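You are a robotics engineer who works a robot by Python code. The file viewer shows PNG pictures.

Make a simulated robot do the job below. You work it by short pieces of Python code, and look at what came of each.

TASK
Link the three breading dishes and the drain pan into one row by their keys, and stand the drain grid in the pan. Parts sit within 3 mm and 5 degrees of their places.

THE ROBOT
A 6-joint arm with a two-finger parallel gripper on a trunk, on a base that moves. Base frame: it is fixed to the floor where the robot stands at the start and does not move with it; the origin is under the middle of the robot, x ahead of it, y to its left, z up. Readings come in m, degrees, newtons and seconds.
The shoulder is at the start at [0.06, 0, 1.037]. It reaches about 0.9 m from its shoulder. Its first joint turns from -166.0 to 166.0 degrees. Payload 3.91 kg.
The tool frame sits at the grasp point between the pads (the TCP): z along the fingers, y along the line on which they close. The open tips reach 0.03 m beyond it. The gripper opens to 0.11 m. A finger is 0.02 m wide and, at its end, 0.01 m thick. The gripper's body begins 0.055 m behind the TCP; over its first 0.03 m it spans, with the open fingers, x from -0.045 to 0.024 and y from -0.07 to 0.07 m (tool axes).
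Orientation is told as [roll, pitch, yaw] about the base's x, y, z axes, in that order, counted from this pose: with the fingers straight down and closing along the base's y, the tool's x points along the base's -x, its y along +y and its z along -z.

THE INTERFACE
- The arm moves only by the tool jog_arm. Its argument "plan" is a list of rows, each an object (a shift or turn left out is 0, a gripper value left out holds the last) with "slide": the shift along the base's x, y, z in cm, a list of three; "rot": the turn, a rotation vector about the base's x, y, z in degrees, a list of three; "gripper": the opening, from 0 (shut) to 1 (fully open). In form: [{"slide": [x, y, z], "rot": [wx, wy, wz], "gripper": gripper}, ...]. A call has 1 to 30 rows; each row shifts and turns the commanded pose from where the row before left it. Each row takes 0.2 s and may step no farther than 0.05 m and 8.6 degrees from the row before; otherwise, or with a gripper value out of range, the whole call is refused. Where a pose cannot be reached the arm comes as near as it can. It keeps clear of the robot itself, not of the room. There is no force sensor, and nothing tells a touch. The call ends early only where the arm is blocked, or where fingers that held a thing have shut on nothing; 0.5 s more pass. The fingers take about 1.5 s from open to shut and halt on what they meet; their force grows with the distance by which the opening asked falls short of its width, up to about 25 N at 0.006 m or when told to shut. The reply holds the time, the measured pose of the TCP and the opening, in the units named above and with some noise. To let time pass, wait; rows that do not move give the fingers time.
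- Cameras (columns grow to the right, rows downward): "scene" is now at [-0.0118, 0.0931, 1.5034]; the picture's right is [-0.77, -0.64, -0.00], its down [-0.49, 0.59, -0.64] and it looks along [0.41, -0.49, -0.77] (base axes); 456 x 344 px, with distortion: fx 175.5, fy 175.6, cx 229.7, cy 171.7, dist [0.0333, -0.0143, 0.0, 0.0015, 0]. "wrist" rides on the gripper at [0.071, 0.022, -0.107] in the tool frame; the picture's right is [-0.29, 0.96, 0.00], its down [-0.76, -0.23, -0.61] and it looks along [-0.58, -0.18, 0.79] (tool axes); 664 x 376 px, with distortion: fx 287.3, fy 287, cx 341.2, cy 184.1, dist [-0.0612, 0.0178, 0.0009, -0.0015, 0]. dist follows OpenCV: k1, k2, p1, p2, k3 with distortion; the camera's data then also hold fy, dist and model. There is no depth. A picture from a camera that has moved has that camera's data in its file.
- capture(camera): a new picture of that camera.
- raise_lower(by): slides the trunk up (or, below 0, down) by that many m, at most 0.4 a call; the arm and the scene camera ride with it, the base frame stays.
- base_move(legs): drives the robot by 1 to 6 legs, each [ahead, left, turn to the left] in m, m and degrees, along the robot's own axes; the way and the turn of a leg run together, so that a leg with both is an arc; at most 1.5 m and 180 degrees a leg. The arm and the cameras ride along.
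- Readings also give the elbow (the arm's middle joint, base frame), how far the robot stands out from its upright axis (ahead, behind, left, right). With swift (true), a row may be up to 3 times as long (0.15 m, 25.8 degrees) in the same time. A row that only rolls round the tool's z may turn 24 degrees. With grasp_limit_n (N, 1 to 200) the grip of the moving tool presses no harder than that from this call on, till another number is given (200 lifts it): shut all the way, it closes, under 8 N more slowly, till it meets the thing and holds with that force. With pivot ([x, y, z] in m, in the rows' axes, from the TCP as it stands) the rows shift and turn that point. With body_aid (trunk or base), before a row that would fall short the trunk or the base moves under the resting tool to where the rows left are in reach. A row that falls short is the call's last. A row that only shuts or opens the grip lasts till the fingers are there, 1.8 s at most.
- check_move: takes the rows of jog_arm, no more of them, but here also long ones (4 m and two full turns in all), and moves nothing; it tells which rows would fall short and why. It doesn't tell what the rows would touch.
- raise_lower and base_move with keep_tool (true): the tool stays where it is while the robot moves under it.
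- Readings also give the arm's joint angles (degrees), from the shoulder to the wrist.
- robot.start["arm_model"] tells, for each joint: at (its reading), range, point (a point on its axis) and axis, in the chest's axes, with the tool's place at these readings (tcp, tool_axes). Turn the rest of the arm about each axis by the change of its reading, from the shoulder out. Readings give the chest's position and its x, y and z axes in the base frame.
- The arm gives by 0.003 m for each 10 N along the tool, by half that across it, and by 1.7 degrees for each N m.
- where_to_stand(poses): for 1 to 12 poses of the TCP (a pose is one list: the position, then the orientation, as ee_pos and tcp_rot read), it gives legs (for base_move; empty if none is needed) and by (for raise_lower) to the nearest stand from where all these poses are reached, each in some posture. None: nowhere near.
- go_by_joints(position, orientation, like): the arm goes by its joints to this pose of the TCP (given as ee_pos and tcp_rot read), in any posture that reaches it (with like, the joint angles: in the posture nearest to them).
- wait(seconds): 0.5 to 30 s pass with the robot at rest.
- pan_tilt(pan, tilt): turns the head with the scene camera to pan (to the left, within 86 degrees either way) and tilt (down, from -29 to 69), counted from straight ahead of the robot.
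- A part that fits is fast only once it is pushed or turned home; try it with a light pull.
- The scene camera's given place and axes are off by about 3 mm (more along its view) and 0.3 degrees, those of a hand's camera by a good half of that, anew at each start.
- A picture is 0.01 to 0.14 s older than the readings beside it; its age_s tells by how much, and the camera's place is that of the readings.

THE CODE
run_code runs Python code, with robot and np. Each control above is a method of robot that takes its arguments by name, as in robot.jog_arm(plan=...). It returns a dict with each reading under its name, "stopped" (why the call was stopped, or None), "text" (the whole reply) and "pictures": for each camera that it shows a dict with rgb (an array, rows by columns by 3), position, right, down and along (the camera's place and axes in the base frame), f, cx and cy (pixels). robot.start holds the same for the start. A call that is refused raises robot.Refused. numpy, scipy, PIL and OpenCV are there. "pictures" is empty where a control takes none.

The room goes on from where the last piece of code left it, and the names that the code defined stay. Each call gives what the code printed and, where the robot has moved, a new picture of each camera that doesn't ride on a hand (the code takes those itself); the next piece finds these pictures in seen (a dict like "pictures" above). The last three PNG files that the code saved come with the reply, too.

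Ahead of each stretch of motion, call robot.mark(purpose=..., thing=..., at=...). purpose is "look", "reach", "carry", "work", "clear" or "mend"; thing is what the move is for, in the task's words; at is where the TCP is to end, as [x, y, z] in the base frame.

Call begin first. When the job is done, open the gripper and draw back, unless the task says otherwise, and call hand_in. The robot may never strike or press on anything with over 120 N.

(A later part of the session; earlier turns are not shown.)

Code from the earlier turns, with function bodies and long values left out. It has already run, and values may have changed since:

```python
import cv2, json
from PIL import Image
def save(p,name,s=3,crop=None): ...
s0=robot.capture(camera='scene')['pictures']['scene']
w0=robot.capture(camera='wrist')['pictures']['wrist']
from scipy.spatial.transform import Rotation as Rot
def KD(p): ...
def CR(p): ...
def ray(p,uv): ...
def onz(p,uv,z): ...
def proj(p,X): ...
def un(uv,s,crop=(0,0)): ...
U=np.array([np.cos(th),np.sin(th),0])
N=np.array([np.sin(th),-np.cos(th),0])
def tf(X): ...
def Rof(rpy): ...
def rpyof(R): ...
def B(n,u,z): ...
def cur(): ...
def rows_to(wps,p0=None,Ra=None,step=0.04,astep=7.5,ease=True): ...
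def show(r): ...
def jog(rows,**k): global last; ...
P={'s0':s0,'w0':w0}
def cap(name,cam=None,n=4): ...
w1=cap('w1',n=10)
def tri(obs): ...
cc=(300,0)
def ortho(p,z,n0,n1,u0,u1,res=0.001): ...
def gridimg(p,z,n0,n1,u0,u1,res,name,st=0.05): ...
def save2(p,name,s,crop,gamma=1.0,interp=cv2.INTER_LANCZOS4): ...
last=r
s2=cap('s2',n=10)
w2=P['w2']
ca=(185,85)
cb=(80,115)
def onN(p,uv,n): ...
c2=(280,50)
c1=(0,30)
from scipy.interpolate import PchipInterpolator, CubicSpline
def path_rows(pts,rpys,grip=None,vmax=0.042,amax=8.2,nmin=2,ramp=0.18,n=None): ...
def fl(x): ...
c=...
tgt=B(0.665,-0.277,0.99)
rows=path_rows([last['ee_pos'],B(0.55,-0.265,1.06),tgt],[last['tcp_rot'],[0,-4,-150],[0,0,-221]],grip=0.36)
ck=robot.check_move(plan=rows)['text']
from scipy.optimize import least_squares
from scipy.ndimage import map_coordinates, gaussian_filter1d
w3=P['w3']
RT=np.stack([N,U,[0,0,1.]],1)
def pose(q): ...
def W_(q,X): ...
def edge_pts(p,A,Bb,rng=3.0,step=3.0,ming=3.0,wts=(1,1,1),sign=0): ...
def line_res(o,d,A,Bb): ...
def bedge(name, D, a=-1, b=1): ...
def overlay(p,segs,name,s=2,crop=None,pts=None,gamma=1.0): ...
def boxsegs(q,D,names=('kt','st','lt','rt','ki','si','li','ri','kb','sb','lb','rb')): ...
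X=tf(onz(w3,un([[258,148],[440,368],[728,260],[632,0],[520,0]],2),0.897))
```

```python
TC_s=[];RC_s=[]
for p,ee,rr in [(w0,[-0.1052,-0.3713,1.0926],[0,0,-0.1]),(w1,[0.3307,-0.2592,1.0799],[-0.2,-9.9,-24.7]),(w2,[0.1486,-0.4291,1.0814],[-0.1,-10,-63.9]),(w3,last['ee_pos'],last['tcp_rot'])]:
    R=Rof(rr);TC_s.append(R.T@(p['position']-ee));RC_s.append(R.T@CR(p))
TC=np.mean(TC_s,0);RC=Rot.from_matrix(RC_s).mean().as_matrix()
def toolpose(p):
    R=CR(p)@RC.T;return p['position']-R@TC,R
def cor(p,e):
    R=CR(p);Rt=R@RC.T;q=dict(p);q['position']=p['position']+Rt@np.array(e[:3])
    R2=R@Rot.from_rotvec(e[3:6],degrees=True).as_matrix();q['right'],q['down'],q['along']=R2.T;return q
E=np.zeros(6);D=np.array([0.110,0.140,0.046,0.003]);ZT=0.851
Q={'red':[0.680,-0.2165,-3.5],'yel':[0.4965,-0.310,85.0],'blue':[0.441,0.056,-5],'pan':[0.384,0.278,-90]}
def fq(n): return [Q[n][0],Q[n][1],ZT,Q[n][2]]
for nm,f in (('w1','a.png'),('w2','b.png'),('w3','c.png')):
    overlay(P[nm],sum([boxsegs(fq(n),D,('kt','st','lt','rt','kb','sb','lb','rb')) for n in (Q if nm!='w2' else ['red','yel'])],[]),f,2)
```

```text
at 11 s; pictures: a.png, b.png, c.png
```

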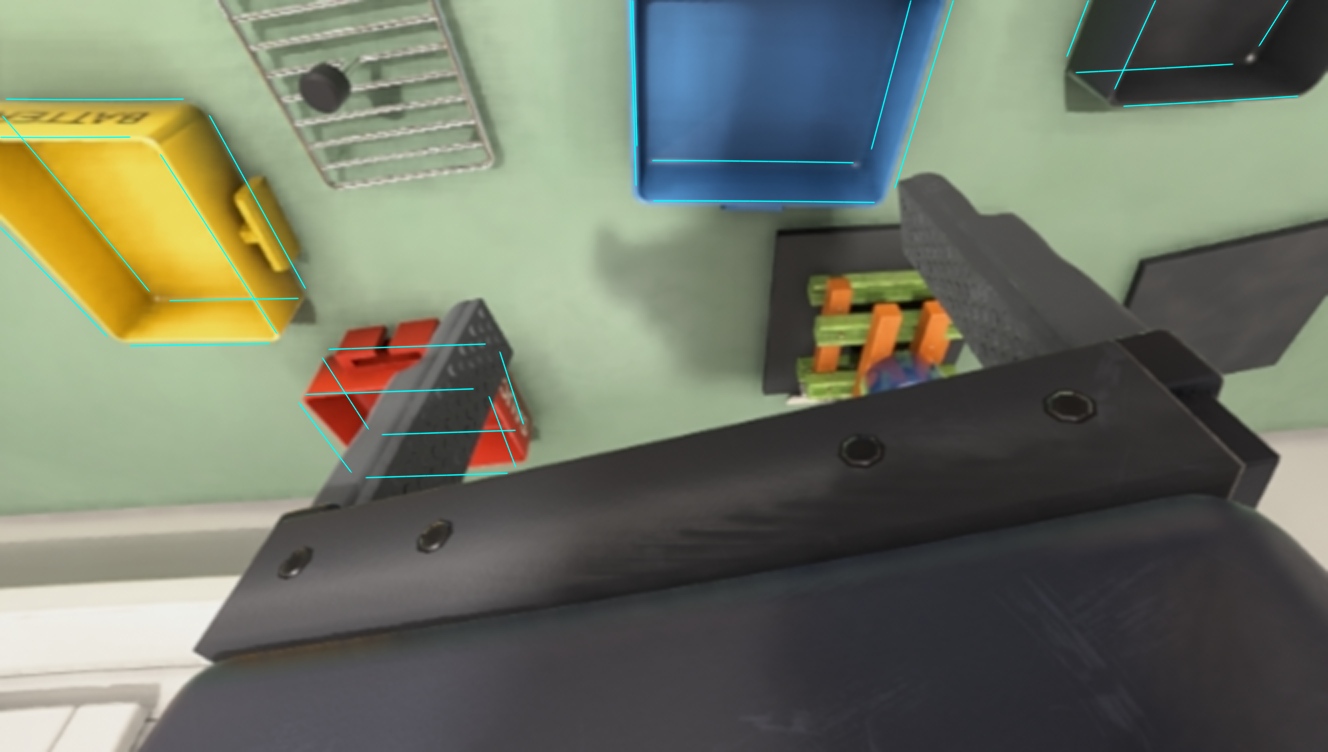

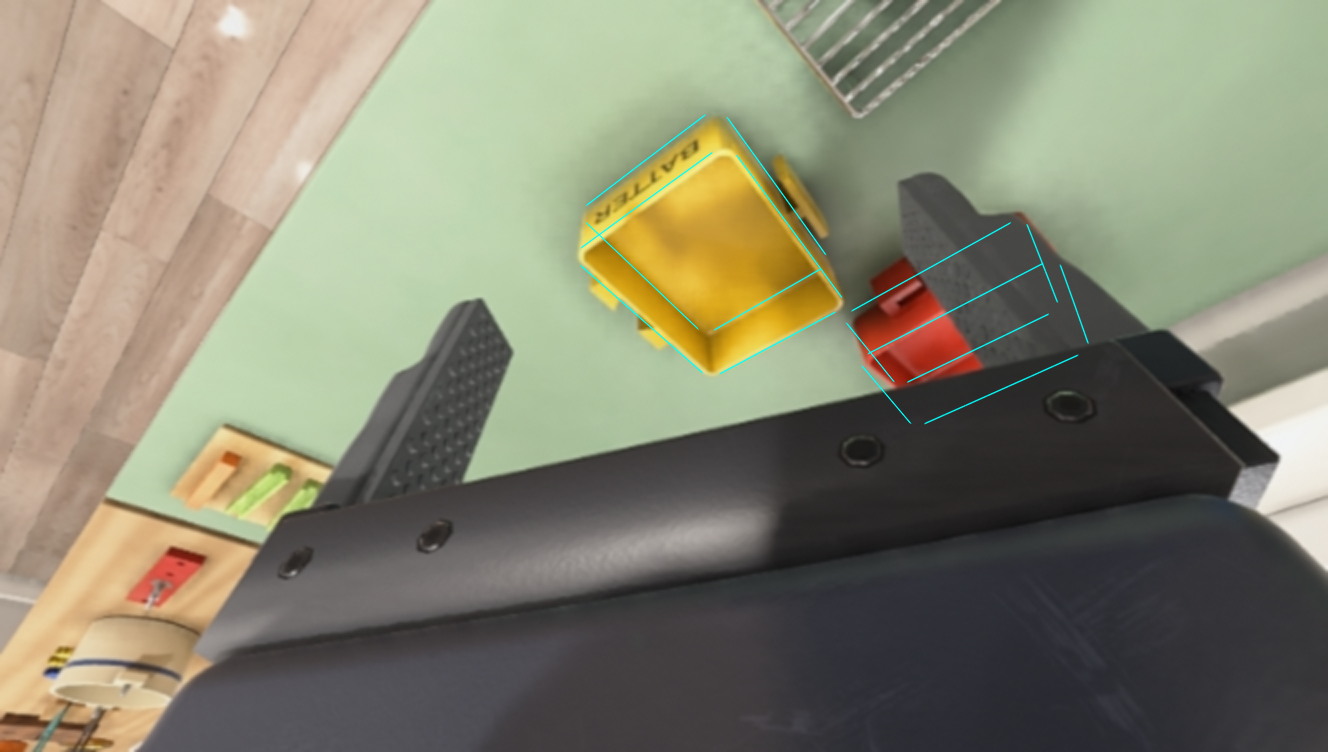

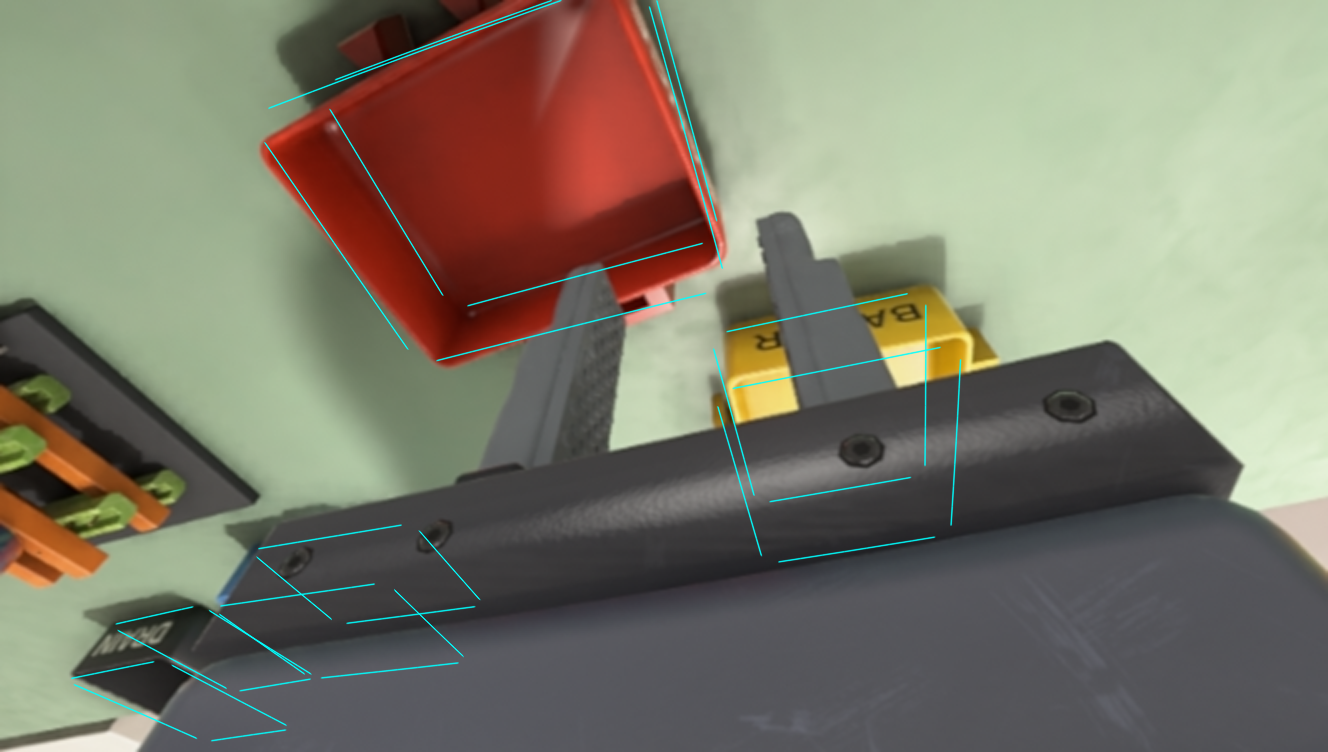

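```python
OBS=[]
def meas(nm,a,b,s=2,crop=(0,0),rng=2.5,**k):
    p=P[nm];d=ray(p,un([a,b],s,crop));o=p['position']
    pts=edge_pts(p,o+d[0]*0.2,o+d[1]*0.2,rng=rng,step=2.0,**k)
    if len(pts)<3: return pts
    dd=ray(p,pts);keep=np.ones(len(pts),bool)
    for th_ in (1.0,0.6,0.4):
        n=np.linalg.svd(dd[keep])[2][-1];r=np.abs(dd@n)*287
        if (r<th_).sum()>=3: keep=r<th_
    return pts[keep]
def add(nm,obj,edge,a,b,**k):
    pts=meas(nm,a,b,**k)
    if len(pts): OBS.append((nm,obj,edge,pts))
    else: print('none',nm,obj,edge)
add('w1','yel','lb',[10,101],[175,102]);add('w1','yel','kb',[208,118],[238,175]);add('w1','yel','rt',[128,342],[270,342]);add('w1','yel','st',[6,224],[108,330]);add('w1','yel','li',[10,141],[135,141])
add('w1','red','rt',[308,406],[342,443]);add('w1','red','kt',[472,466],[520,462]);add('w1','red','lb',[512,376],[529,416])
add('w1','blue','rt',[628,10],[633,185]);add('w1','blue','kt',[650,205],[715,206]);add('w1','blue','kt',[790,207],[870,207]);add('w1','blue','lt',[944,10],[888,190])
add('w1','pan','kb',[1092,6],[1069,62]);add('w1','pan','lt',[1235,101],[1295,97])
add('w2','yel','lb',[592,203],[706,121]);add('w2','yel','kb',[728,124],[765,172]);add('w2','yel','rt',[722,372],[834,313]);add('w2','yel','st',[674,345],[703,370]);add('w2','yel','st',[622,301],[636,313])
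add('w2','red','rt',[870,366],[888,384]);add('w2','red','sb',[858,316],[875,305])
add('w3','red','kt',[272,135],[362,81]);add('w3','red','kt',[420,48],[455,27]);add('w3','red','lt',[268,166],[430,357]);add('w3','red','st',[456,365],[520,342]);add('w3','red','st',[680,281],[712,268]);add('w3','red','ri',[695,195],[715,240])
add('w3','yel','rb',[734,322],[772,314]);add('w3','yel','rb',[860,297],[918,285]);add('w3','yel','ri',[742,382],[786,372],rng=2);add('w3','yel','ri',[884,352],[955,337],rng=2)
add('w3','pan','lb',[112,625],[190,607]);add('w3','pan','st',[80,678],[155,712])
def solve(objs,prior=True,verbose=True,jit=0.0):
    global E,D,ZT
    obs=[o for o in OBS if o[1] in objs]
    def unpack(x): return x[:6],x[6:10],x[10],{n:x[11+3*i:14+3*i] for i,n in enumerate(objs)}
    cams={}
    for nm,ob,ed,pts in obs: cams.setdefault(nm,None)
    loc=[ray(P[nm],pts)@CR(P[nm]) for nm,ob,ed,pts in obs]
    def f(x,sp=False):
        e,d,z,q=unpack(x);r=[];C={nm:cor(P[nm],e) for nm in cams};CRs={nm:CR(C[nm]) for nm in C}
        for (nm,ob,ed,pts),l in zip(obs,loc):
            A=W_([q[ob][0],q[ob][1],z,q[ob][2]],bedge(ed,d))
            r.append(line_res(C[nm]['position'],l@CRs[nm].T,A[0],A[1]))
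        if sp: return r
        return np.concatenate([a/0.25/np.sqrt(max(1,len(a)/3)) for a in r]+[e[:3]/0.002,e[3:]/0.2])
    x0=np.r_[E,D,ZT,np.concatenate([Q[n] for n in objs])]
    sc=np.r_[[1e-3]*3,[.1]*3,[1e-3]*5,[1e-3,1e-3,.3]*len(objs)]
    s=least_squares(f,x0,x_scale=sc,loss='soft_l1');E,D,ZT,q=unpack(s.x)
    sd=np.sqrt(np.diag(np.linalg.pinv(s.jac.T@s.jac)))
    for n in objs: Q[n]=q[n]
    print('E',E,'sd',sd[:6]);print('D',D,'ZT',ZT,'sd',sd[6:11]);print(q,'cost',s.cost)
    if verbose:
        for o,r in zip(obs,f(s.x,True)): print(o[:3],len(r),'%.2f %.2f'%(r.mean(),r.std()),end=' | ')
solve(['red','yel','blue','pan'])
overlay(cor(w3,E),sum([boxsegs(fq(n),D) for n in Q],[]),'a.png',2)
```

```text
E [-0.0032 -0.002  -0.0014  0.0143 -0.1799  0.06  ] sd [0.0009 0.0005 0.0026 0.0777 0.1044 0.0327]
D [0.1081 0.137  0.0427 0.0016] ZT 0.8541595308444737 sd [0.0003 0.0004 0.0004 0.0003 0.0028]
{'red': array([ 0.6788, -0.212 ,  4.1829]), 'yel': array([ 0.499 , -0.3123, 85.0419]), 'blue': array([ 0.4484,  0.0532, -6.7233]), 'pan': array([  0.3891,   0.2782, -92.468 ])} cost 104.79344474158611
('w1', 'yel', 'lb') 41 -0.20 0.20 | ('w1', 'yel', 'kb') 12 -0.09 0.07 | ('w1', 'yel', 'rt') 33 0.39 0.25 | ('w1', 'yel', 'st') 36 0.89 0.17 | ('w1', 'yel', 'li') 31 -0.11 0.09 | ('w1', 'red', 'rt') 12 -0.17 0.07 | ('w1', 'red', 'kt') 12 -0.12 0.07 | ('w1', 'red', 'lb') 4 1.08 1.28 | ('w1', 'blue', 'rt') 4 -0.56 0.32 | ('w1', 'blue', 'kt') 4 -0.53 0.05 | ('w1', 'blue', 'kt') 16 0.41 0.36 | ('w1', 'blue', 'lt') 45 0.35 0.40 | ('w1', 'pan', 'kb') 15 -0.03 0.17 | ('w1', 'pan', 'lt') 15 -0.21 0.25 | ('w2', 'yel', 'lb') 35 0.10 0.18 | ('w2', 'yel', 'kb') 13 -0.51 0.09 | ('w2', 'yel', 'rt') 15 -0.27 0.53 | ('w2', 'yel', 'st') 9 0.03 0.08 | ('w2', 'yel', 'st') 2 0.35 0.03 | ('w2', 'red',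 'rt') 6 -0.12 0.07 | ('w2', 'red', 'sb') 5 -0.04 0.04 | ('w3', 'red', 'kt') 26 0.29 0.11 | ('w3', 'red', 'kt') 10 0.05 0.07 | ('w3', 'red', 'lt') 58 -0.31 0.25 | ('w3', 'red', 'st') 16 -0.36 0.14 | ('w3', 'red', 'st') 3 -0.04 0.05 | ('w3', 'red', 'ri') 12 0.22 0.10 | ('w3', 'yel', 'rb') 9 0.46 0.15 | ('w3', 'yel', 'rb') 14 0.18 0.13 | ('w3', 'yel', 'ri') 7 -0.11 0.11 | ('w3', 'yel', 'ri') 7 -0.43 0.04 | ('w3', 'pan', 'lb') 20 0.56 0.25 | ('w3', 'pan', 'st') 20 0.13 0.11 |
at 11 s; pictures: a.png
```

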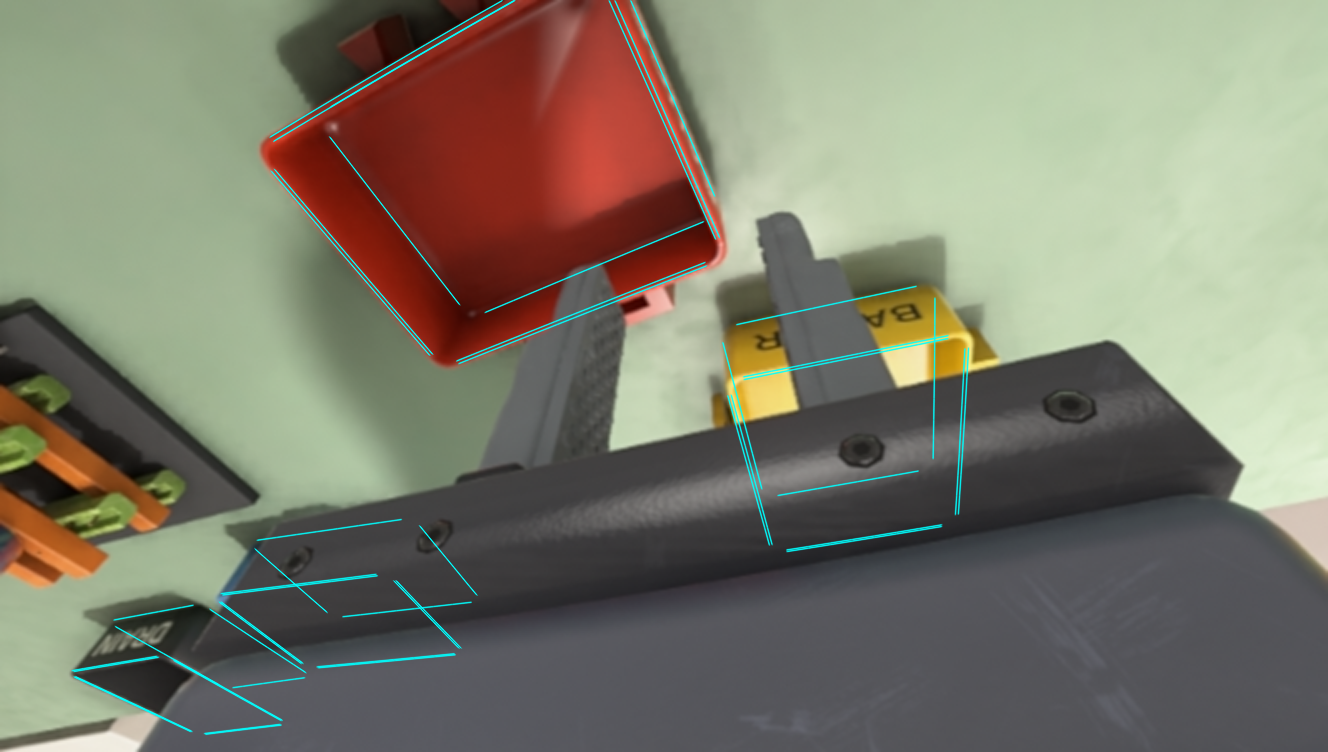

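```python
def intool(p,uv,z,e):
    t,R=toolpose(p);c=cor(p,e);o=R.T@(c['position']-t);d=ray(c,uv)@R
    return o+d*((z-o[2])/d[:,2])[:,None]
uv=np.r_[un([[950,82],[1094,325]],9,(135,140)),un([[597,364],[604,503]],4,cc)]
for e in (np.zeros(6),E):
    print(intool(w1,uv,0.03,e))
print(TC)
```

```text
[[ 0.0107 -0.0548  0.03  ]
 [-0.0086 -0.0547  0.03  ]
 [ 0.0106  0.0584  0.03  ]
 [-0.0086  0.0578  0.03  ]]
[[ 0.0071 -0.058   0.03  ]
 [-0.0123 -0.058   0.03  ]
 [ 0.0068  0.0563  0.03  ]
 [-0.0126  0.0557  0.03  ]]
[ 0.0713  0.0218 -0.1071]
at 11 s; pictures: none, as the robot has not moved
```

```python
s3=cap('s3',n=8)
t,R=toolpose(w0)
def tl(X): return np.array(X)@R.T+t
segs=[tl([[x,0.022,-0.08],[x,0.022,-0.16]]) for x in (0.071,0.09,0.11)]+[(tl([[0.05,0.022,z],[0.12,0.022,z]]),(255,255,0)) for z in (-0.09,-0.107,-0.14)]
overlay(s0,segs,'a.png',10,(340,120,456,210))
save2(w1,'b.png',6,(0,240,180,376))
save2(w2,'c.png',6,(540,110,664,280))
```

```text
at 11 s; pictures: a.png, b.png, c.png
```

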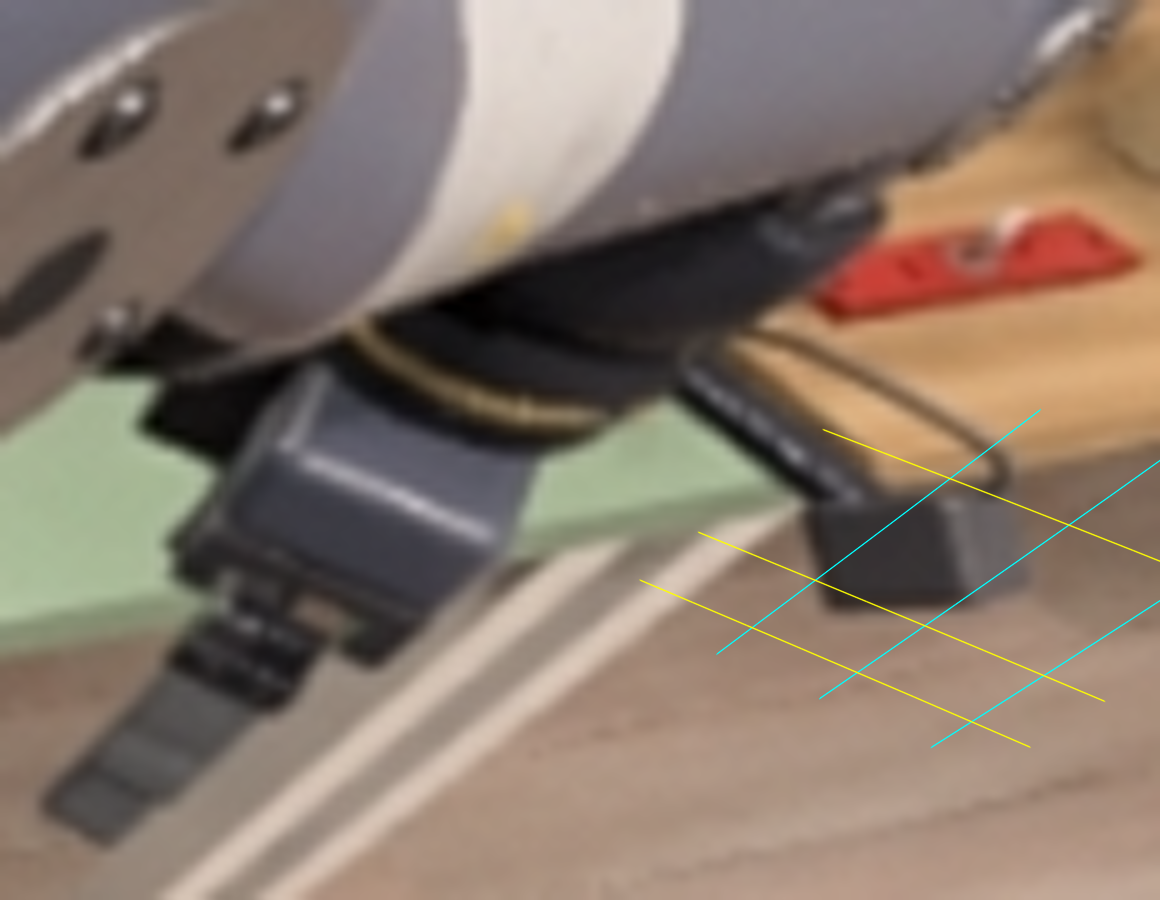

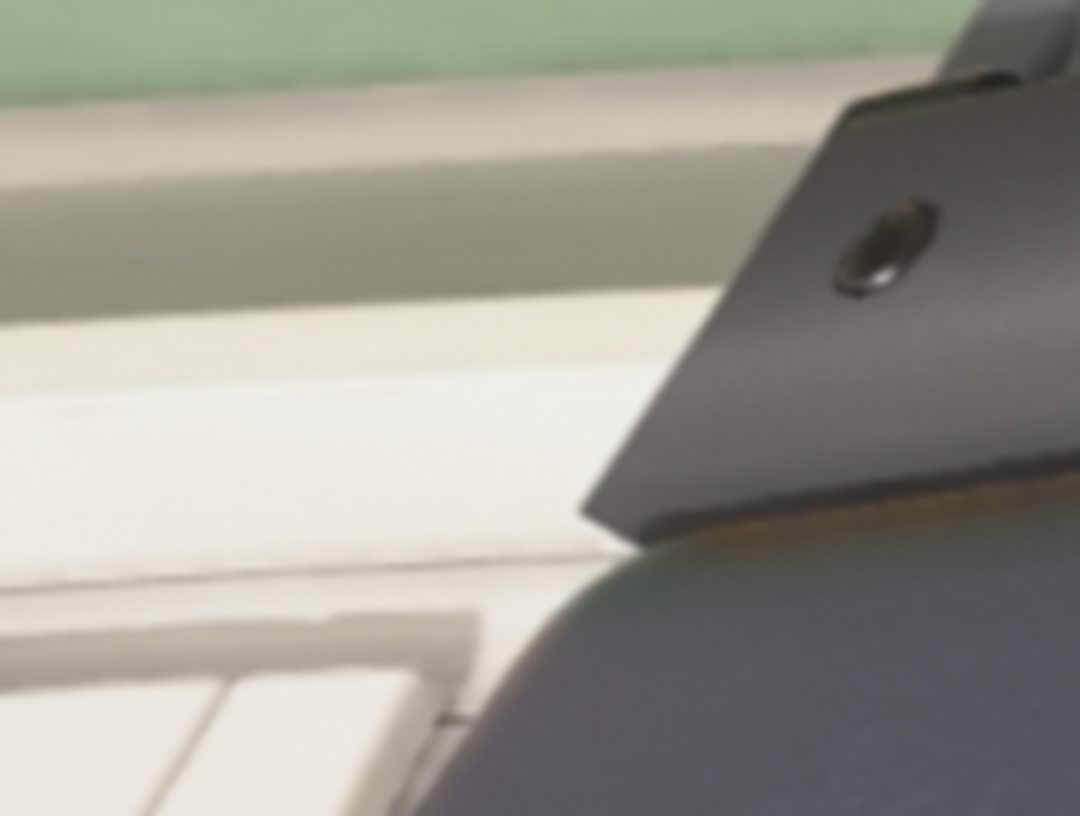

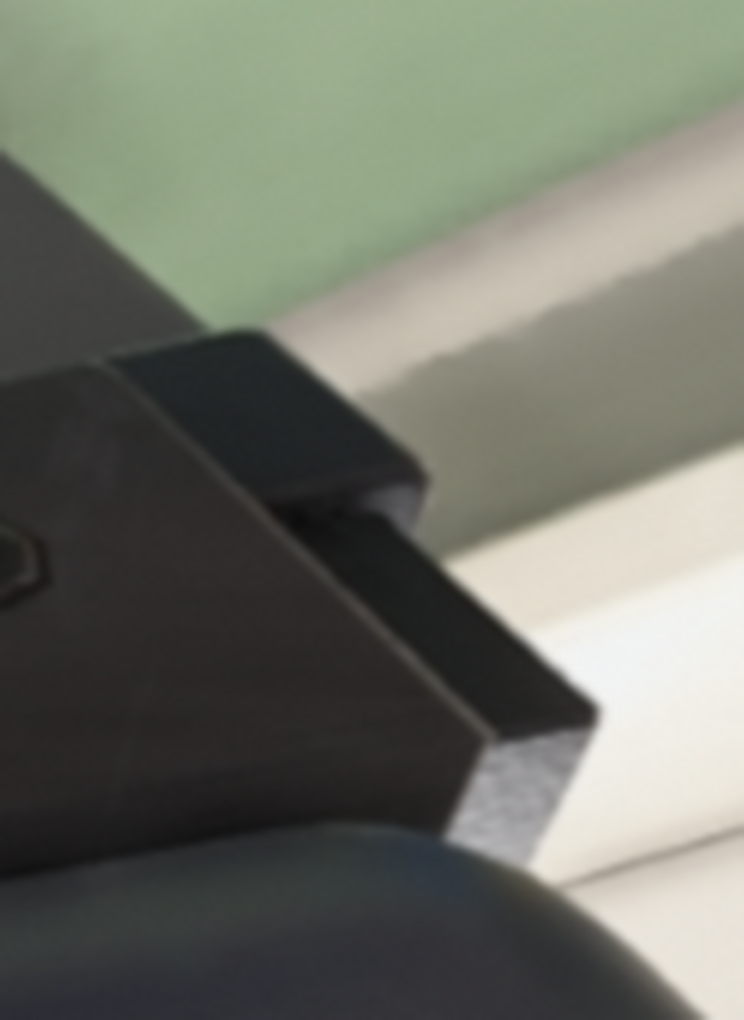

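```python
for n in (0.78,0.8,0.82):
    print(n,tf(onN(w1,un([[10,322],[10,397]],6,(0,240)),n))[:,2],tf(onN(w2,un([[730,445],[730,552]],6,(540,110)),n))[:,2],tf(onN(s0,un([[180,445],[170,385]],14,ca),n))[:,2])
def yaw_for(kdir): return 141.8+kdir    # tool x along the key direction
def now(nm=None):
    p=robot.capture(camera='wrist')['pictures']['wrist'] if nm is None else P[nm]
    t,R=toolpose(p);return t,rpyof(R)
def near(a,ref): return a+360*np.round((ref-a)/360)
g=W_(fq('red'),[0.001,-D[1]/2+0.001,0])[0];g[2]=0.896
t,e=now('w3');print(tf([t]),e,tf([g]))
rows=path_rows([t,np.r_[g[:2]+(t-g)[:2]*0.08,0.935],g],[e,[0,0,yaw_for(4.0)],[0,0,yaw_for(4.1)]],vmax=0.022,amax=4)
print(len(rows));ck=robot.check_move(plan=rows)['text'];print(ck)
if ck.startswith('every'):
    robot.mark(purpose='reach',thing='red breading dish',at=fl(g))
    jog(rows)
    w4=cap('w4',n=8);t,e=now('w4');print(tf([t]),e)
    overlay(cor(w4,E),boxsegs(fq('red'),D),'a.png',2)
```

```text
0.78 [0.9544 0.9771] [0.9578 0.9789] [0.9728 0.998 ]
0.8 [0.9447 0.9685] [0.9486 0.9706] [0.9603 0.9861]
0.82 [0.935  0.9598] [0.9394 0.9623] [0.9478 0.9741]
[[ 0.6635 -0.2789  0.9906]] [ -0.0397  -0.2451 139.2161] [[ 0.6848 -0.2792  0.896 ]]
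5
every row is in reach
{'t': 12.1, 'stopped': None, 'ee_pos': [0.3665, -0.6433, 0.8965], 'tcp_rot': [-0.2, 0.1, 145.8], 'width': 0.0396, 'joint angles': [26.7, 66.7, 0.0, 36.6, 0.2, 76.7, 148.4]}
[[ 0.6853 -0.2784  0.8947]] [ -0.2077   0.205  145.867 ]
at 12 s; pictures: scene, a.png
```

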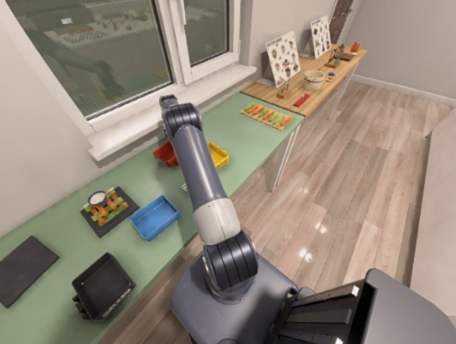

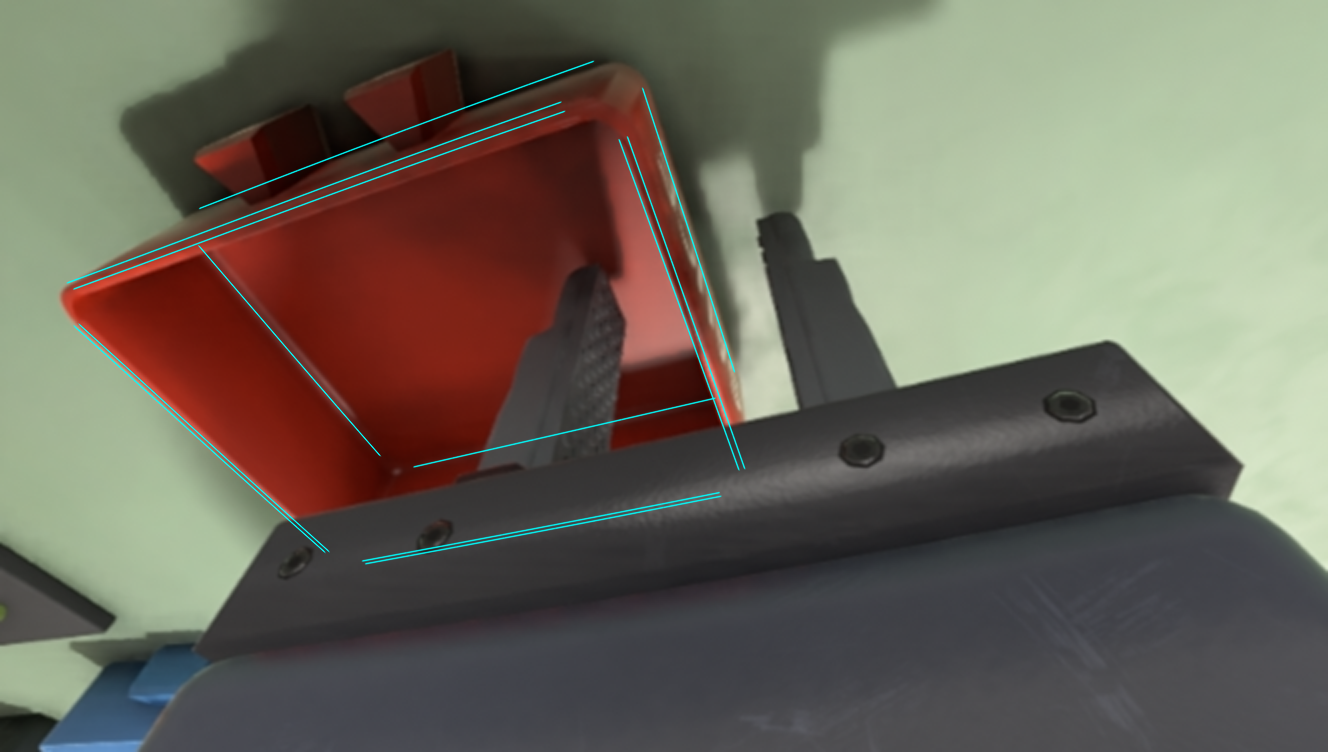

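```python
jog([{'gripper':0.0}])
w5=cap('w5',n=8);t,e=now('w5');print(tf([t]),e)
save2(w5,'a.png',3,(0,0,440,290),0.8)
save2(w5,'b.png',8,(85,10,245,120),0.6)
save2(w4,'c.png',8,(0,300,130,376),0.8)
```

```text
{'t': 12.8, 'stopped': None, 'ee_pos': [0.3668, -0.6438, 0.8981], 'tcp_rot': [0.0, 0.2, 145.7], 'width': 0.0028, 'joint angles': [26.6, 66.5, 0.0, 36.9, 0.1, 76.4, 148.5]}
[[ 0.6851 -0.278   0.8965]] [  0.1016   0.2151 145.7367]
at 13 s; pictures: scene, a.png, b.png, c.png
```

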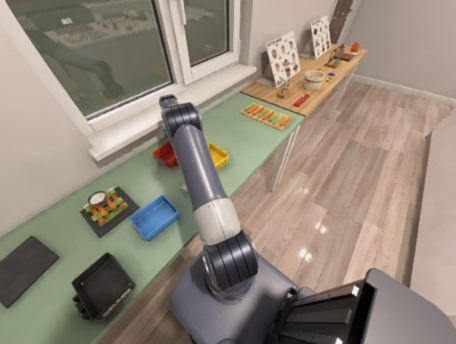

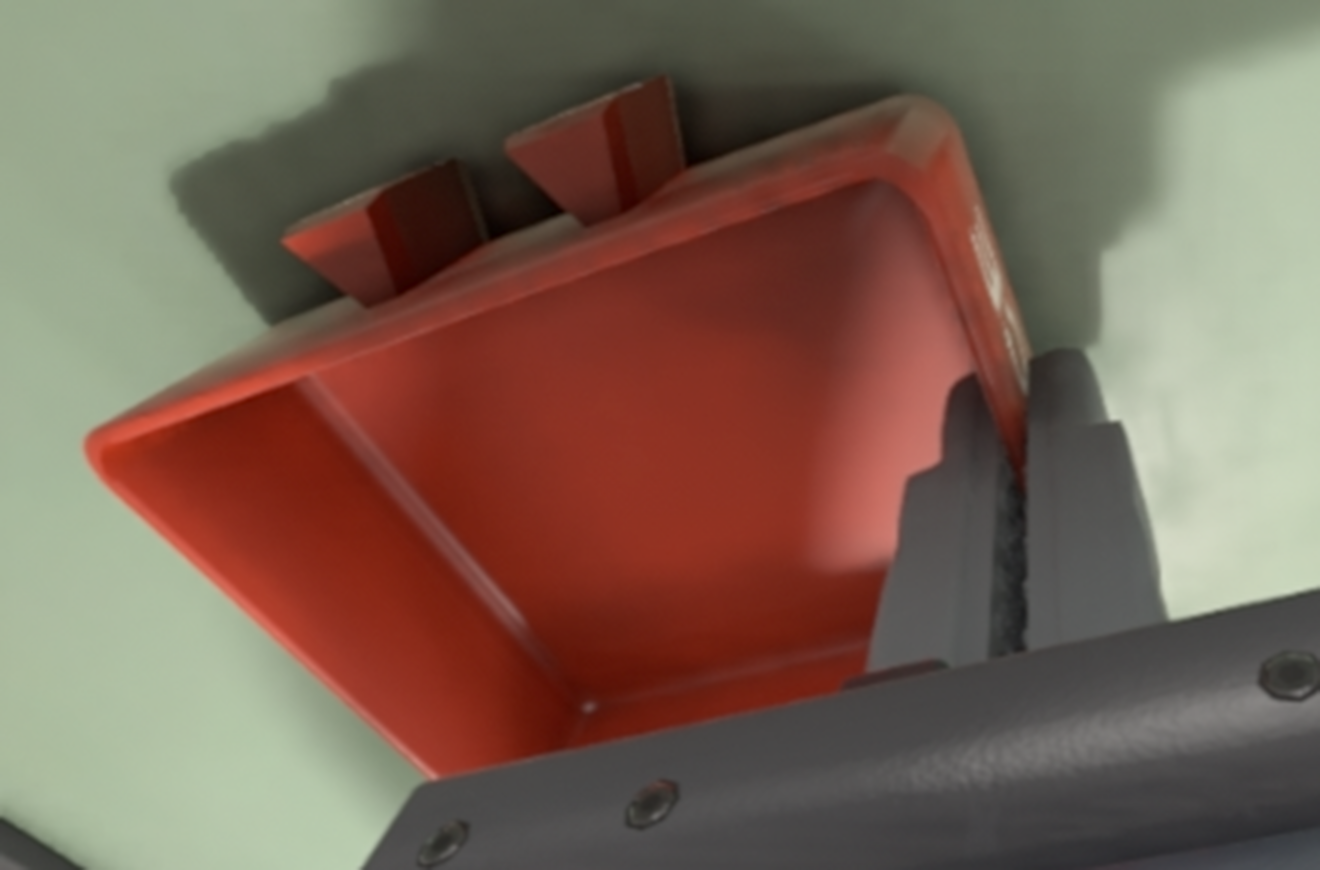

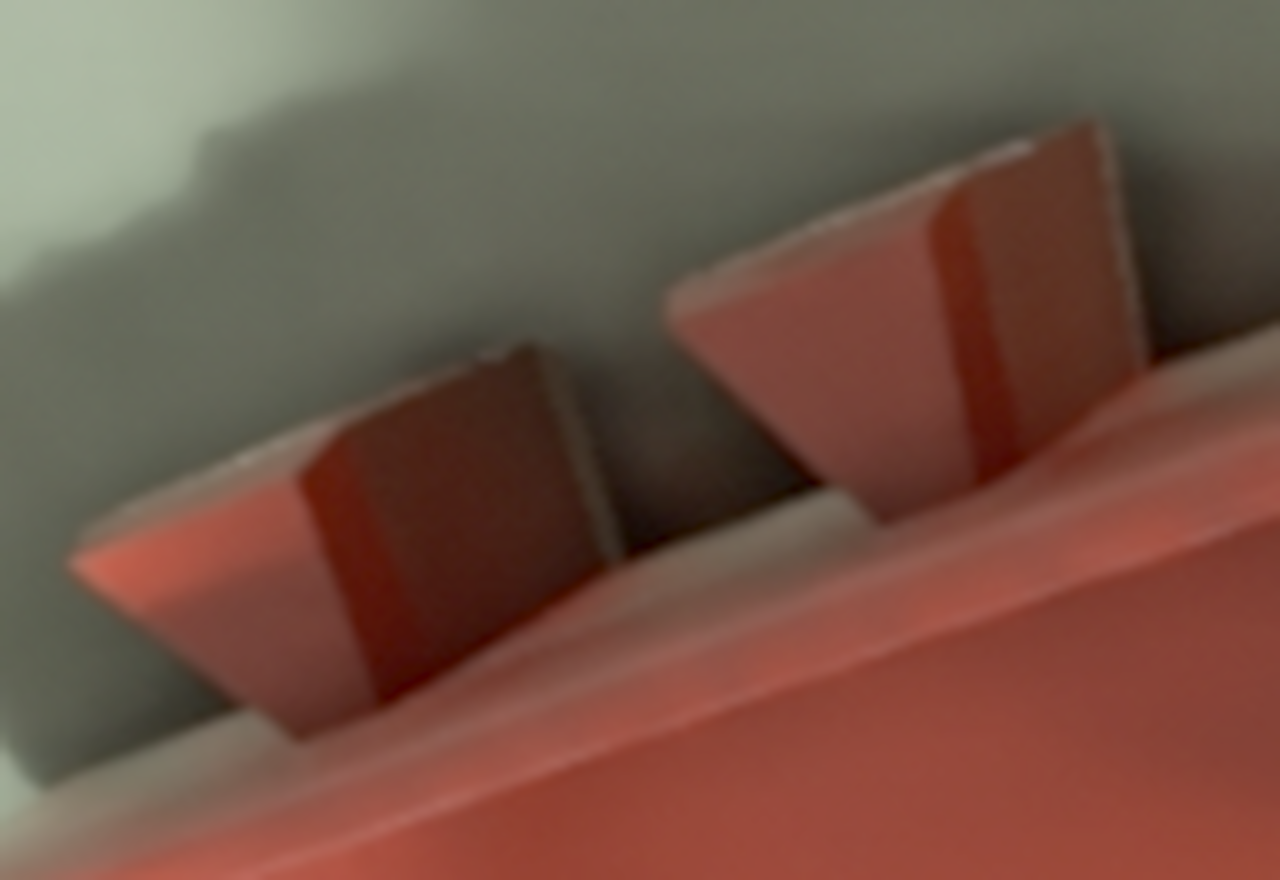

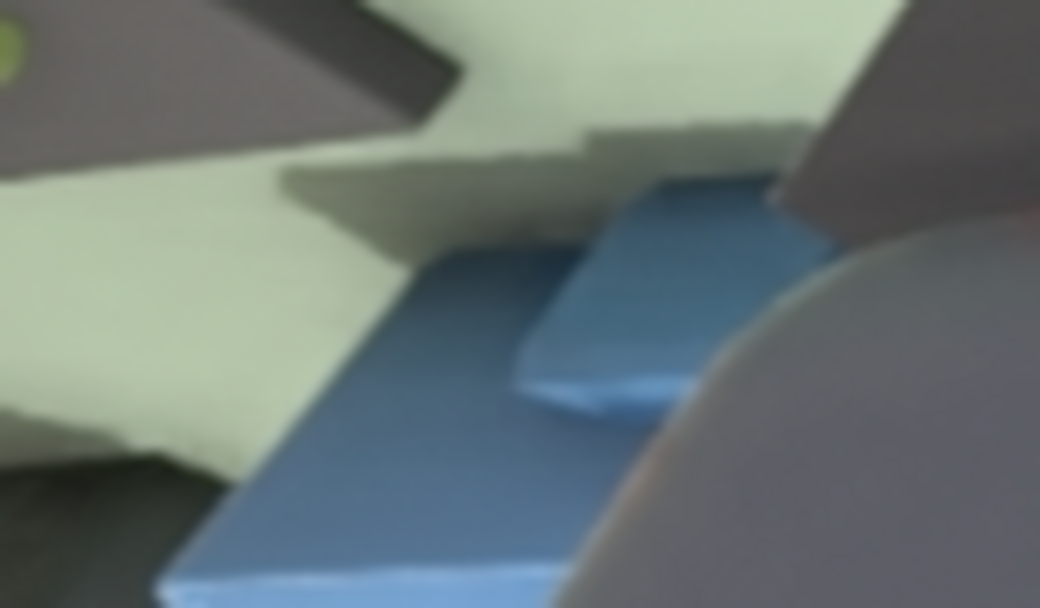

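```python
t,e=now('w5');y0=e[2]
kn=[t,B(0.680,-0.276,0.955),B(0.62,-0.19,1.0),B(0.45,0.12,1.005),B(0.35,0.39,0.99),B(0.340,0.406,0.957)]
rp=[e,[0,0,y0+5],[0,0,y0+52],[0,0,y0+160],[0,0,y0+255],[0,0,409.3]]
rows=path_rows(kn,rp,vmax=0.035,amax=11.5,n=30,ramp=0.1)
print([round(np.linalg.norm(r['slide']),1) for r in rows]);print([round(np.linalg.norm(r['rot']),1) for r in rows])
ck=robot.check_move(plan=rows)['text'];print(ck)
if ck.startswith('every'):
    robot.mark(purpose='carry',thing='red breading dish',at=fl(B(0.327,0.406,0.896)))
    jog(rows,swift=True)
    w6=cap('w6',n=10);t,e=now('w6');print(tf([t]),e)
    save2(w6,'a.png',2,(0,0,664,376),0.8)
    save2(w6,'b.png',5,(60,0,330,150),0.55)
```

```text
[np.float64(1.6), np.float64(2.3), np.float64(2.2), np.float64(2.0), np.float64(2.6), np.float64(3.0), np.float64(3.0), np.float64(2.7), np.float64(2.8), np.float64(3.0), np.float64(3.1), np.float64(3.2), np.float64(3.3), np.float64(3.3), np.float64(3.3), np.float64(3.3), np.float64(3.3), np.float64(3.2), np.float64(3.2), np.float64(3.3), np.float64(3.5), np.float64(3.6), np.float64(3.5), np.float64(3.4), np.float64(3.2), np.float64(2.9), np.float64(2.5), np.float64(1.9), np.float64(2.1), np.float64(1.5)]
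[np.float64(0.5), np.float64(1.6), np.float64(3.3), np.float64(7.0), np.float64(10.7), np.float64(12.3), np.float64(12.0), np.float64(10.3), np.float64(9.9), np.float64(9.7), np.float64(9.6), np.float64(9.5), np.float64(9.5), np.float64(9.5), np.float64(9.5), np.float64(9.6), np.float64(9.7), np.float64(9.8), np.float64(10.0), np.float64(10.5), np.float64(10.9), np.float64(11.1), np.float64(11.2), np.float64(11.0), np.float64(10.6), np.float64(10.0), np.float64(9.3), np.float64(7.4), np.float64(4.7), np.float64(2.8)]
every row is in reach
{'t': 19.3, 'stopped': None, 'ee_pos': [0.5187, 0.1077, 0.9566], 'tcp_rot': [0.5, 0.0, 49.3], 'width': 0.0028, 'joint angles': [-60.4, 33.1, 0.0, 87.3, 0.5, 59.7, -28.2]}
[[0.3407 0.4072 0.9552]] [ 0.576  -0.0046 49.2709]
at 19 s; pictures: scene, a.png, b.png
```

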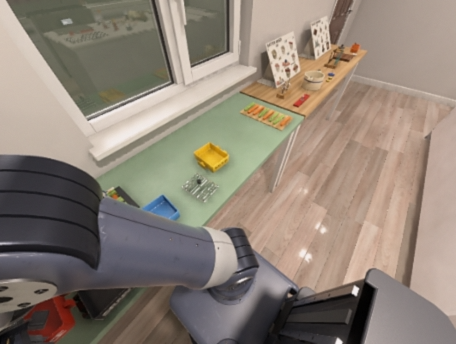

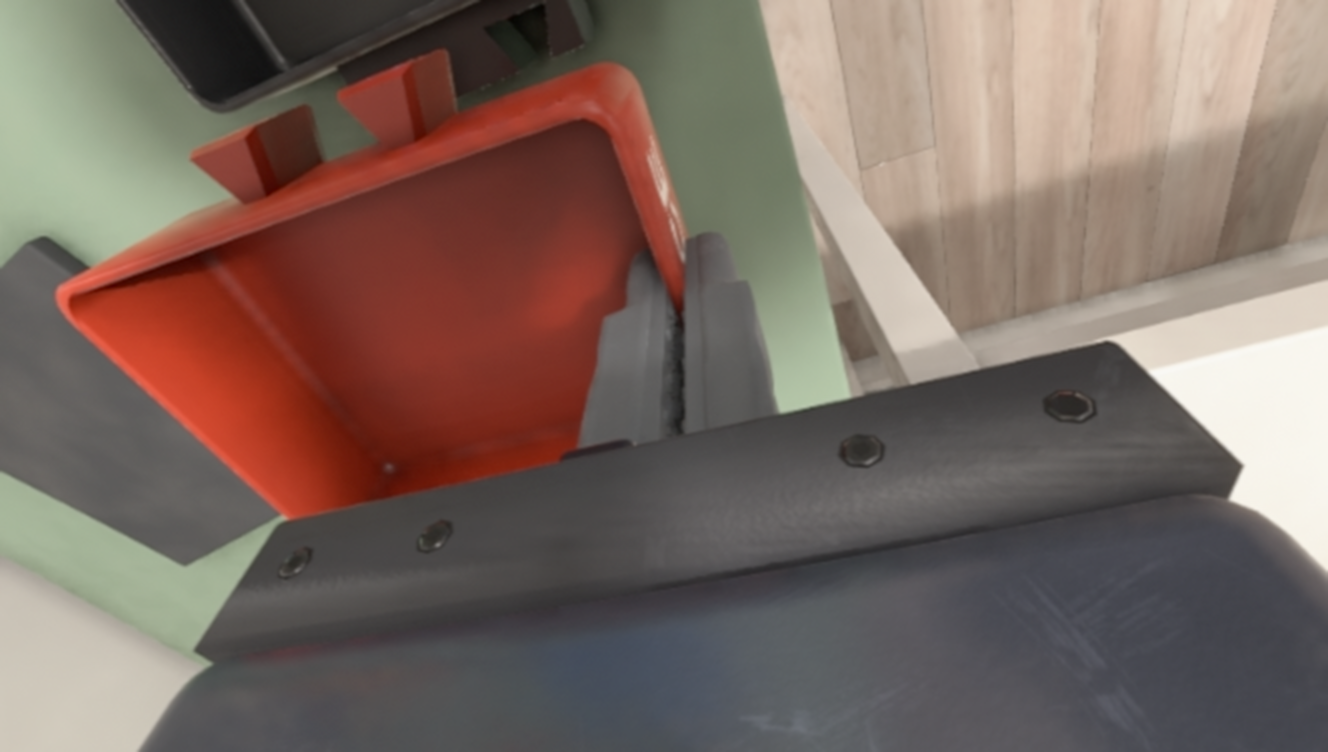

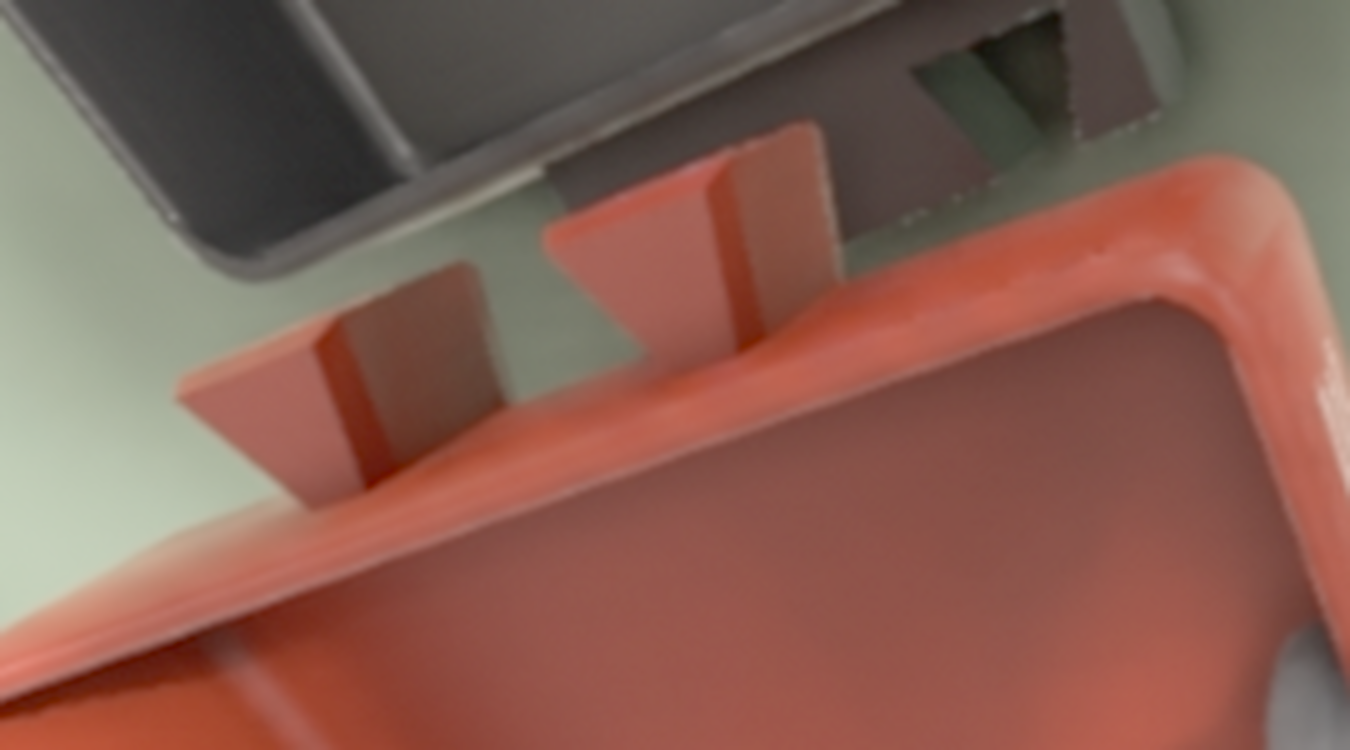

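```python
OBS=[o for o in OBS if o[0] in('w1','w2','w3') and len(o[3])>=5]
for nm in ('w4','w5'):
    ob='red' if nm=='w4' else 'red5'
    dx=4 if nm=='w4' else 0
    add(nm,ob,'lt',[74+dx,324],[278+dx,510]);add(nm,ob,'kb',[470+dx,109],[585+dx,68]);add(nm,ob,'kb',[330+dx,158],[372+dx,143]);add(nm,ob,'rb',[642+dx,95],[682+dx,225])
    add(nm,ob,'ki',[100+dx,289],[185+dx,258]);add(nm,ob,'ki',[300+dx,217],[540+dx,130]);add(nm,ob,'ri',[618+dx,155],[644+dx,232])
add('w6','red6','lt',[74,324],[278,510]);add('w6','red6','kb',[470,109],[585,68]);add('w6','red6','kb',[330,160],[372,145]);add('w6','red6','rb',[642,95],[682,225])
add('w6','red6','ki',[100,289],[185,258]);add('w6','red6','ki',[300,217],[540,130]);add('w6','red6','ri',[618,155],[644,232])
add('w6','pan','lt',[122,6],[190,95]);add('w6','pan','st',[228,109],[262,96])
def solve2(flat,free,verbose=True,fixE=False):
    """flat: objects on the table; free: dict name->6 pose"""
    global E,D,ZT,J
    objs=list(flat)+list(free)
    obs=[o for o in OBS if o[1] in objs];cams=sorted({o[0] for o in obs})
    loc=[ray(P[nm],pts)@CR(P[nm]) for nm,ob,ed,pts in obs]
    nf=len(flat);i1=11+3*nf;i2=i1+6*len(free)
    def unpack(x):
        q={n:[x[11+3*i],x[12+3*i],x[10],x[13+3*i]] for i,n in enumerate(flat)}
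        q.update({n:x[i1+6*i:i1+6*i+6] for i,n in enumerate(free)})
        return x[:6],x[6:10],x[10],q,{nm:x[i2+6*i:i2+6*i+6] for i,nm in enumerate(cams)}
    def f(x,sp=False):
        e,d,z,q,j=unpack(x);r=[];C={nm:cor(P[nm],e+j[nm]) for nm in cams};CRs={nm:CR(C[nm]) for nm in C}
        for (nm,ob,ed,pts),l in zip(obs,loc):
            A=W_(q[ob],bedge(ed,d));r.append(line_res(C[nm]['position'],l@CRs[nm].T,A[0],A[1]))
        if sp: return r
        ft=intool(w1,uvf,0.029,e).mean(0)
        return np.concatenate([a/0.3/np.sqrt(max(1,len(a)/3)) for a in r]+[e[:3]/0.002,e[3:]/0.2,ft[:2]/0.001]+[np.r_[j[nm][:3]/0.0008,j[nm][3:]/0.15] for nm in cams]+[np.array(q[n][4:6])/1.0 for n in free])
    x0=np.r_[E,D,ZT,np.concatenate([Q[n] for n in flat]),np.concatenate([free[n] for n in free]) if free else [],np.zeros(6*len(cams))]
    sc=np.r_[[1e-3]*3,[.1]*3,[1e-3]*5,[1e-3,1e-3,.3]*nf,([1e-3]*3+[.3]*3)*(len(free)+len(cams))]
    s=least_squares(f,x0,x_scale=sc,loss='soft_l1',max_nfev=40);E,D,ZT,q,J=unpack(s.x)
    sd=np.sqrt(np.diag(np.linalg.pinv(s.jac.T@s.jac)))
    for n in flat: Q[n]=np.array(q[n])[[0,1,3]]
    print('E',E,'sd',sd[:6]);print('D',D,'ZT',ZT,'sd',sd[6:11]);print({k:np.array(v) for k,v in q.items()},'cost',s.cost)
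    if verbose:
        print(J)
        for o,r in zip(obs,f(s.x,True)): print(*o[:3],len(r),'%.2f %.2f'%(r.mean(),r.std()),end=' | ')
    return q
uvf=uv.copy();Q['red5']=np.array(Q['red'])
q=solve2(['red','yel','blue','pan','red5'],{'red6':[0.408,0.404,0.912,-92.5,0,0]})
overlay(cor(w6,E+J['w6']),boxsegs(q['red6'],D)+boxsegs(q['pan'],D),'a.png',3,(0,0,440,290),gamma=0.6)
```

```text
none w4 red ri
E [-0.0004 -0.0023 -0.0002 -0.2324  0.0513  0.0659] sd [0.0007 0.0008 0.0014 0.1417 0.1266 0.1143]
D [0.1088 0.1392 0.0413 0.0028] ZT 0.8526338152578811 sd [0.0004 0.0004 0.0004 0.0002 0.0016]
{'red': array([ 0.6794, -0.2122,  0.8526,  4.0204]), 'yel': array([ 0.4991, -0.3137,  0.8526, 84.9276]), 'blue': array([ 0.448 ,  0.0518,  0.8526, -5.1658]), 'pan': array([  0.3866,   0.2765,   0.8526, -90.4875]), 'red5': array([ 0.6789, -0.21  ,  0.8526,  3.9311]), 'red6': array([  0.4096,   0.4049,   0.911 , -92.6457,  -0.1207,   0.1438])} cost 74.32846452384923
{'w1': array([-0.0002,  0.    , -0.0005,  0.2369, -0.0803, -0.2045]), 'w2': array([ 0.0001, -0.0003, -0.0005, -0.007 , -0.1775,  0.0754]), 'w3': array([-0.0008, -0.0006,  0.0015,  0.0283,  0.0224,  0.0061]), 'w4': array([ 0.0009,  0.0003,  0.0001, -0.2621,  0.0706, -0.0143]), 'w5': array([-0.    , -0.    ,  0.0001, -0.1788,  0.1835,  0.1091]), 'w6': array([ 0.0002, -0.0001, -0.    ,  0.0196, -0.0246,  0.0008])}
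w1 yel lb 41 0.02 0.12 | w1 yel kb 12 -0.20 0.05 | w1 yel rt 33 0.33 0.17 | w1 yel st 36 0.41 0.11 | w1 yel li 31 -0.28 0.07 | w1 red rt 12 0.07 0.04 | w1 red kt 12 0.01 0.07 | w1 blue kt 16 -0.00 0.18 | w1 blue lt 45 0.00 0.11 | w1 pan kb 15 0.03 0.04 | w1 pan lt 15 -0.00 0.09 | w2 yel lb 35 0.08 0.15 | w2 yel kb 13 -0.04 0.09 | w2 yel rt 15 -0.23 0.56 | w2 yel st 9 -0.02 0.08 | w2 red rt 6 -0.07 0.06 | w2 red sb 5 0.14 0.03 | w3 red kt 26 0.00 0.16 | w3 red kt 10 0.10 0.04 | w3 red lt 58 0.12 0.22 | w3 red st 16 -0.19 0.13 | w3 red ri 12 -0.06 0.10 | w3 yel rb 9 0.25 0.16 | w3 yel rb 14 0.12 0.12 | w3 yel ri 7 -0.06 0.11 | w3 yel ri 7 -0.21 0.04 | w3 pan lb 20 0.00 0.09 | w3 pan st 20 -0.07 0.11 | w4 red lt 33 0.09 0.72 | w4 red kb 30 -0.06 0.09 | w4 red kb 11 0.04 0.05 | w4 red rb 20 -0.06 0.47 | w4 red ki 22 0.06 0.06 | w4 red ki 63 -0.03 0.07 | w5 red5 lt 35 0.04 0.72 | w5 red5 kb 30 -0.06 0.07 | w5 red5 kb 11 0.02 0.07 | w5 red5 rb 15 -0.26 0.65 | w5 red5 ki 22 -0.01 0.06 | w5 red5 ki 63 0.04 0.09 | w5 red5 ri 9 0.37 0.82 | w6 red6 lt 69 0.00 0.15 | w6 red6 kb 30 0.16 0.05 | w6 red6 kb 11 -0.13 0.09 | w6 red6 rb 21 0.07 1.04 | w6 red6 ki 22 -0.01 0.06 | w6 red6 ki 63 -0.04 0.08 | w6 red6 ri 20 -0.01 0.09 | w6 pan lt 26 0.00 0.10 | w6 pan st 9 -0.01 0.12 |
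at 19 s; pictures: a.png
```

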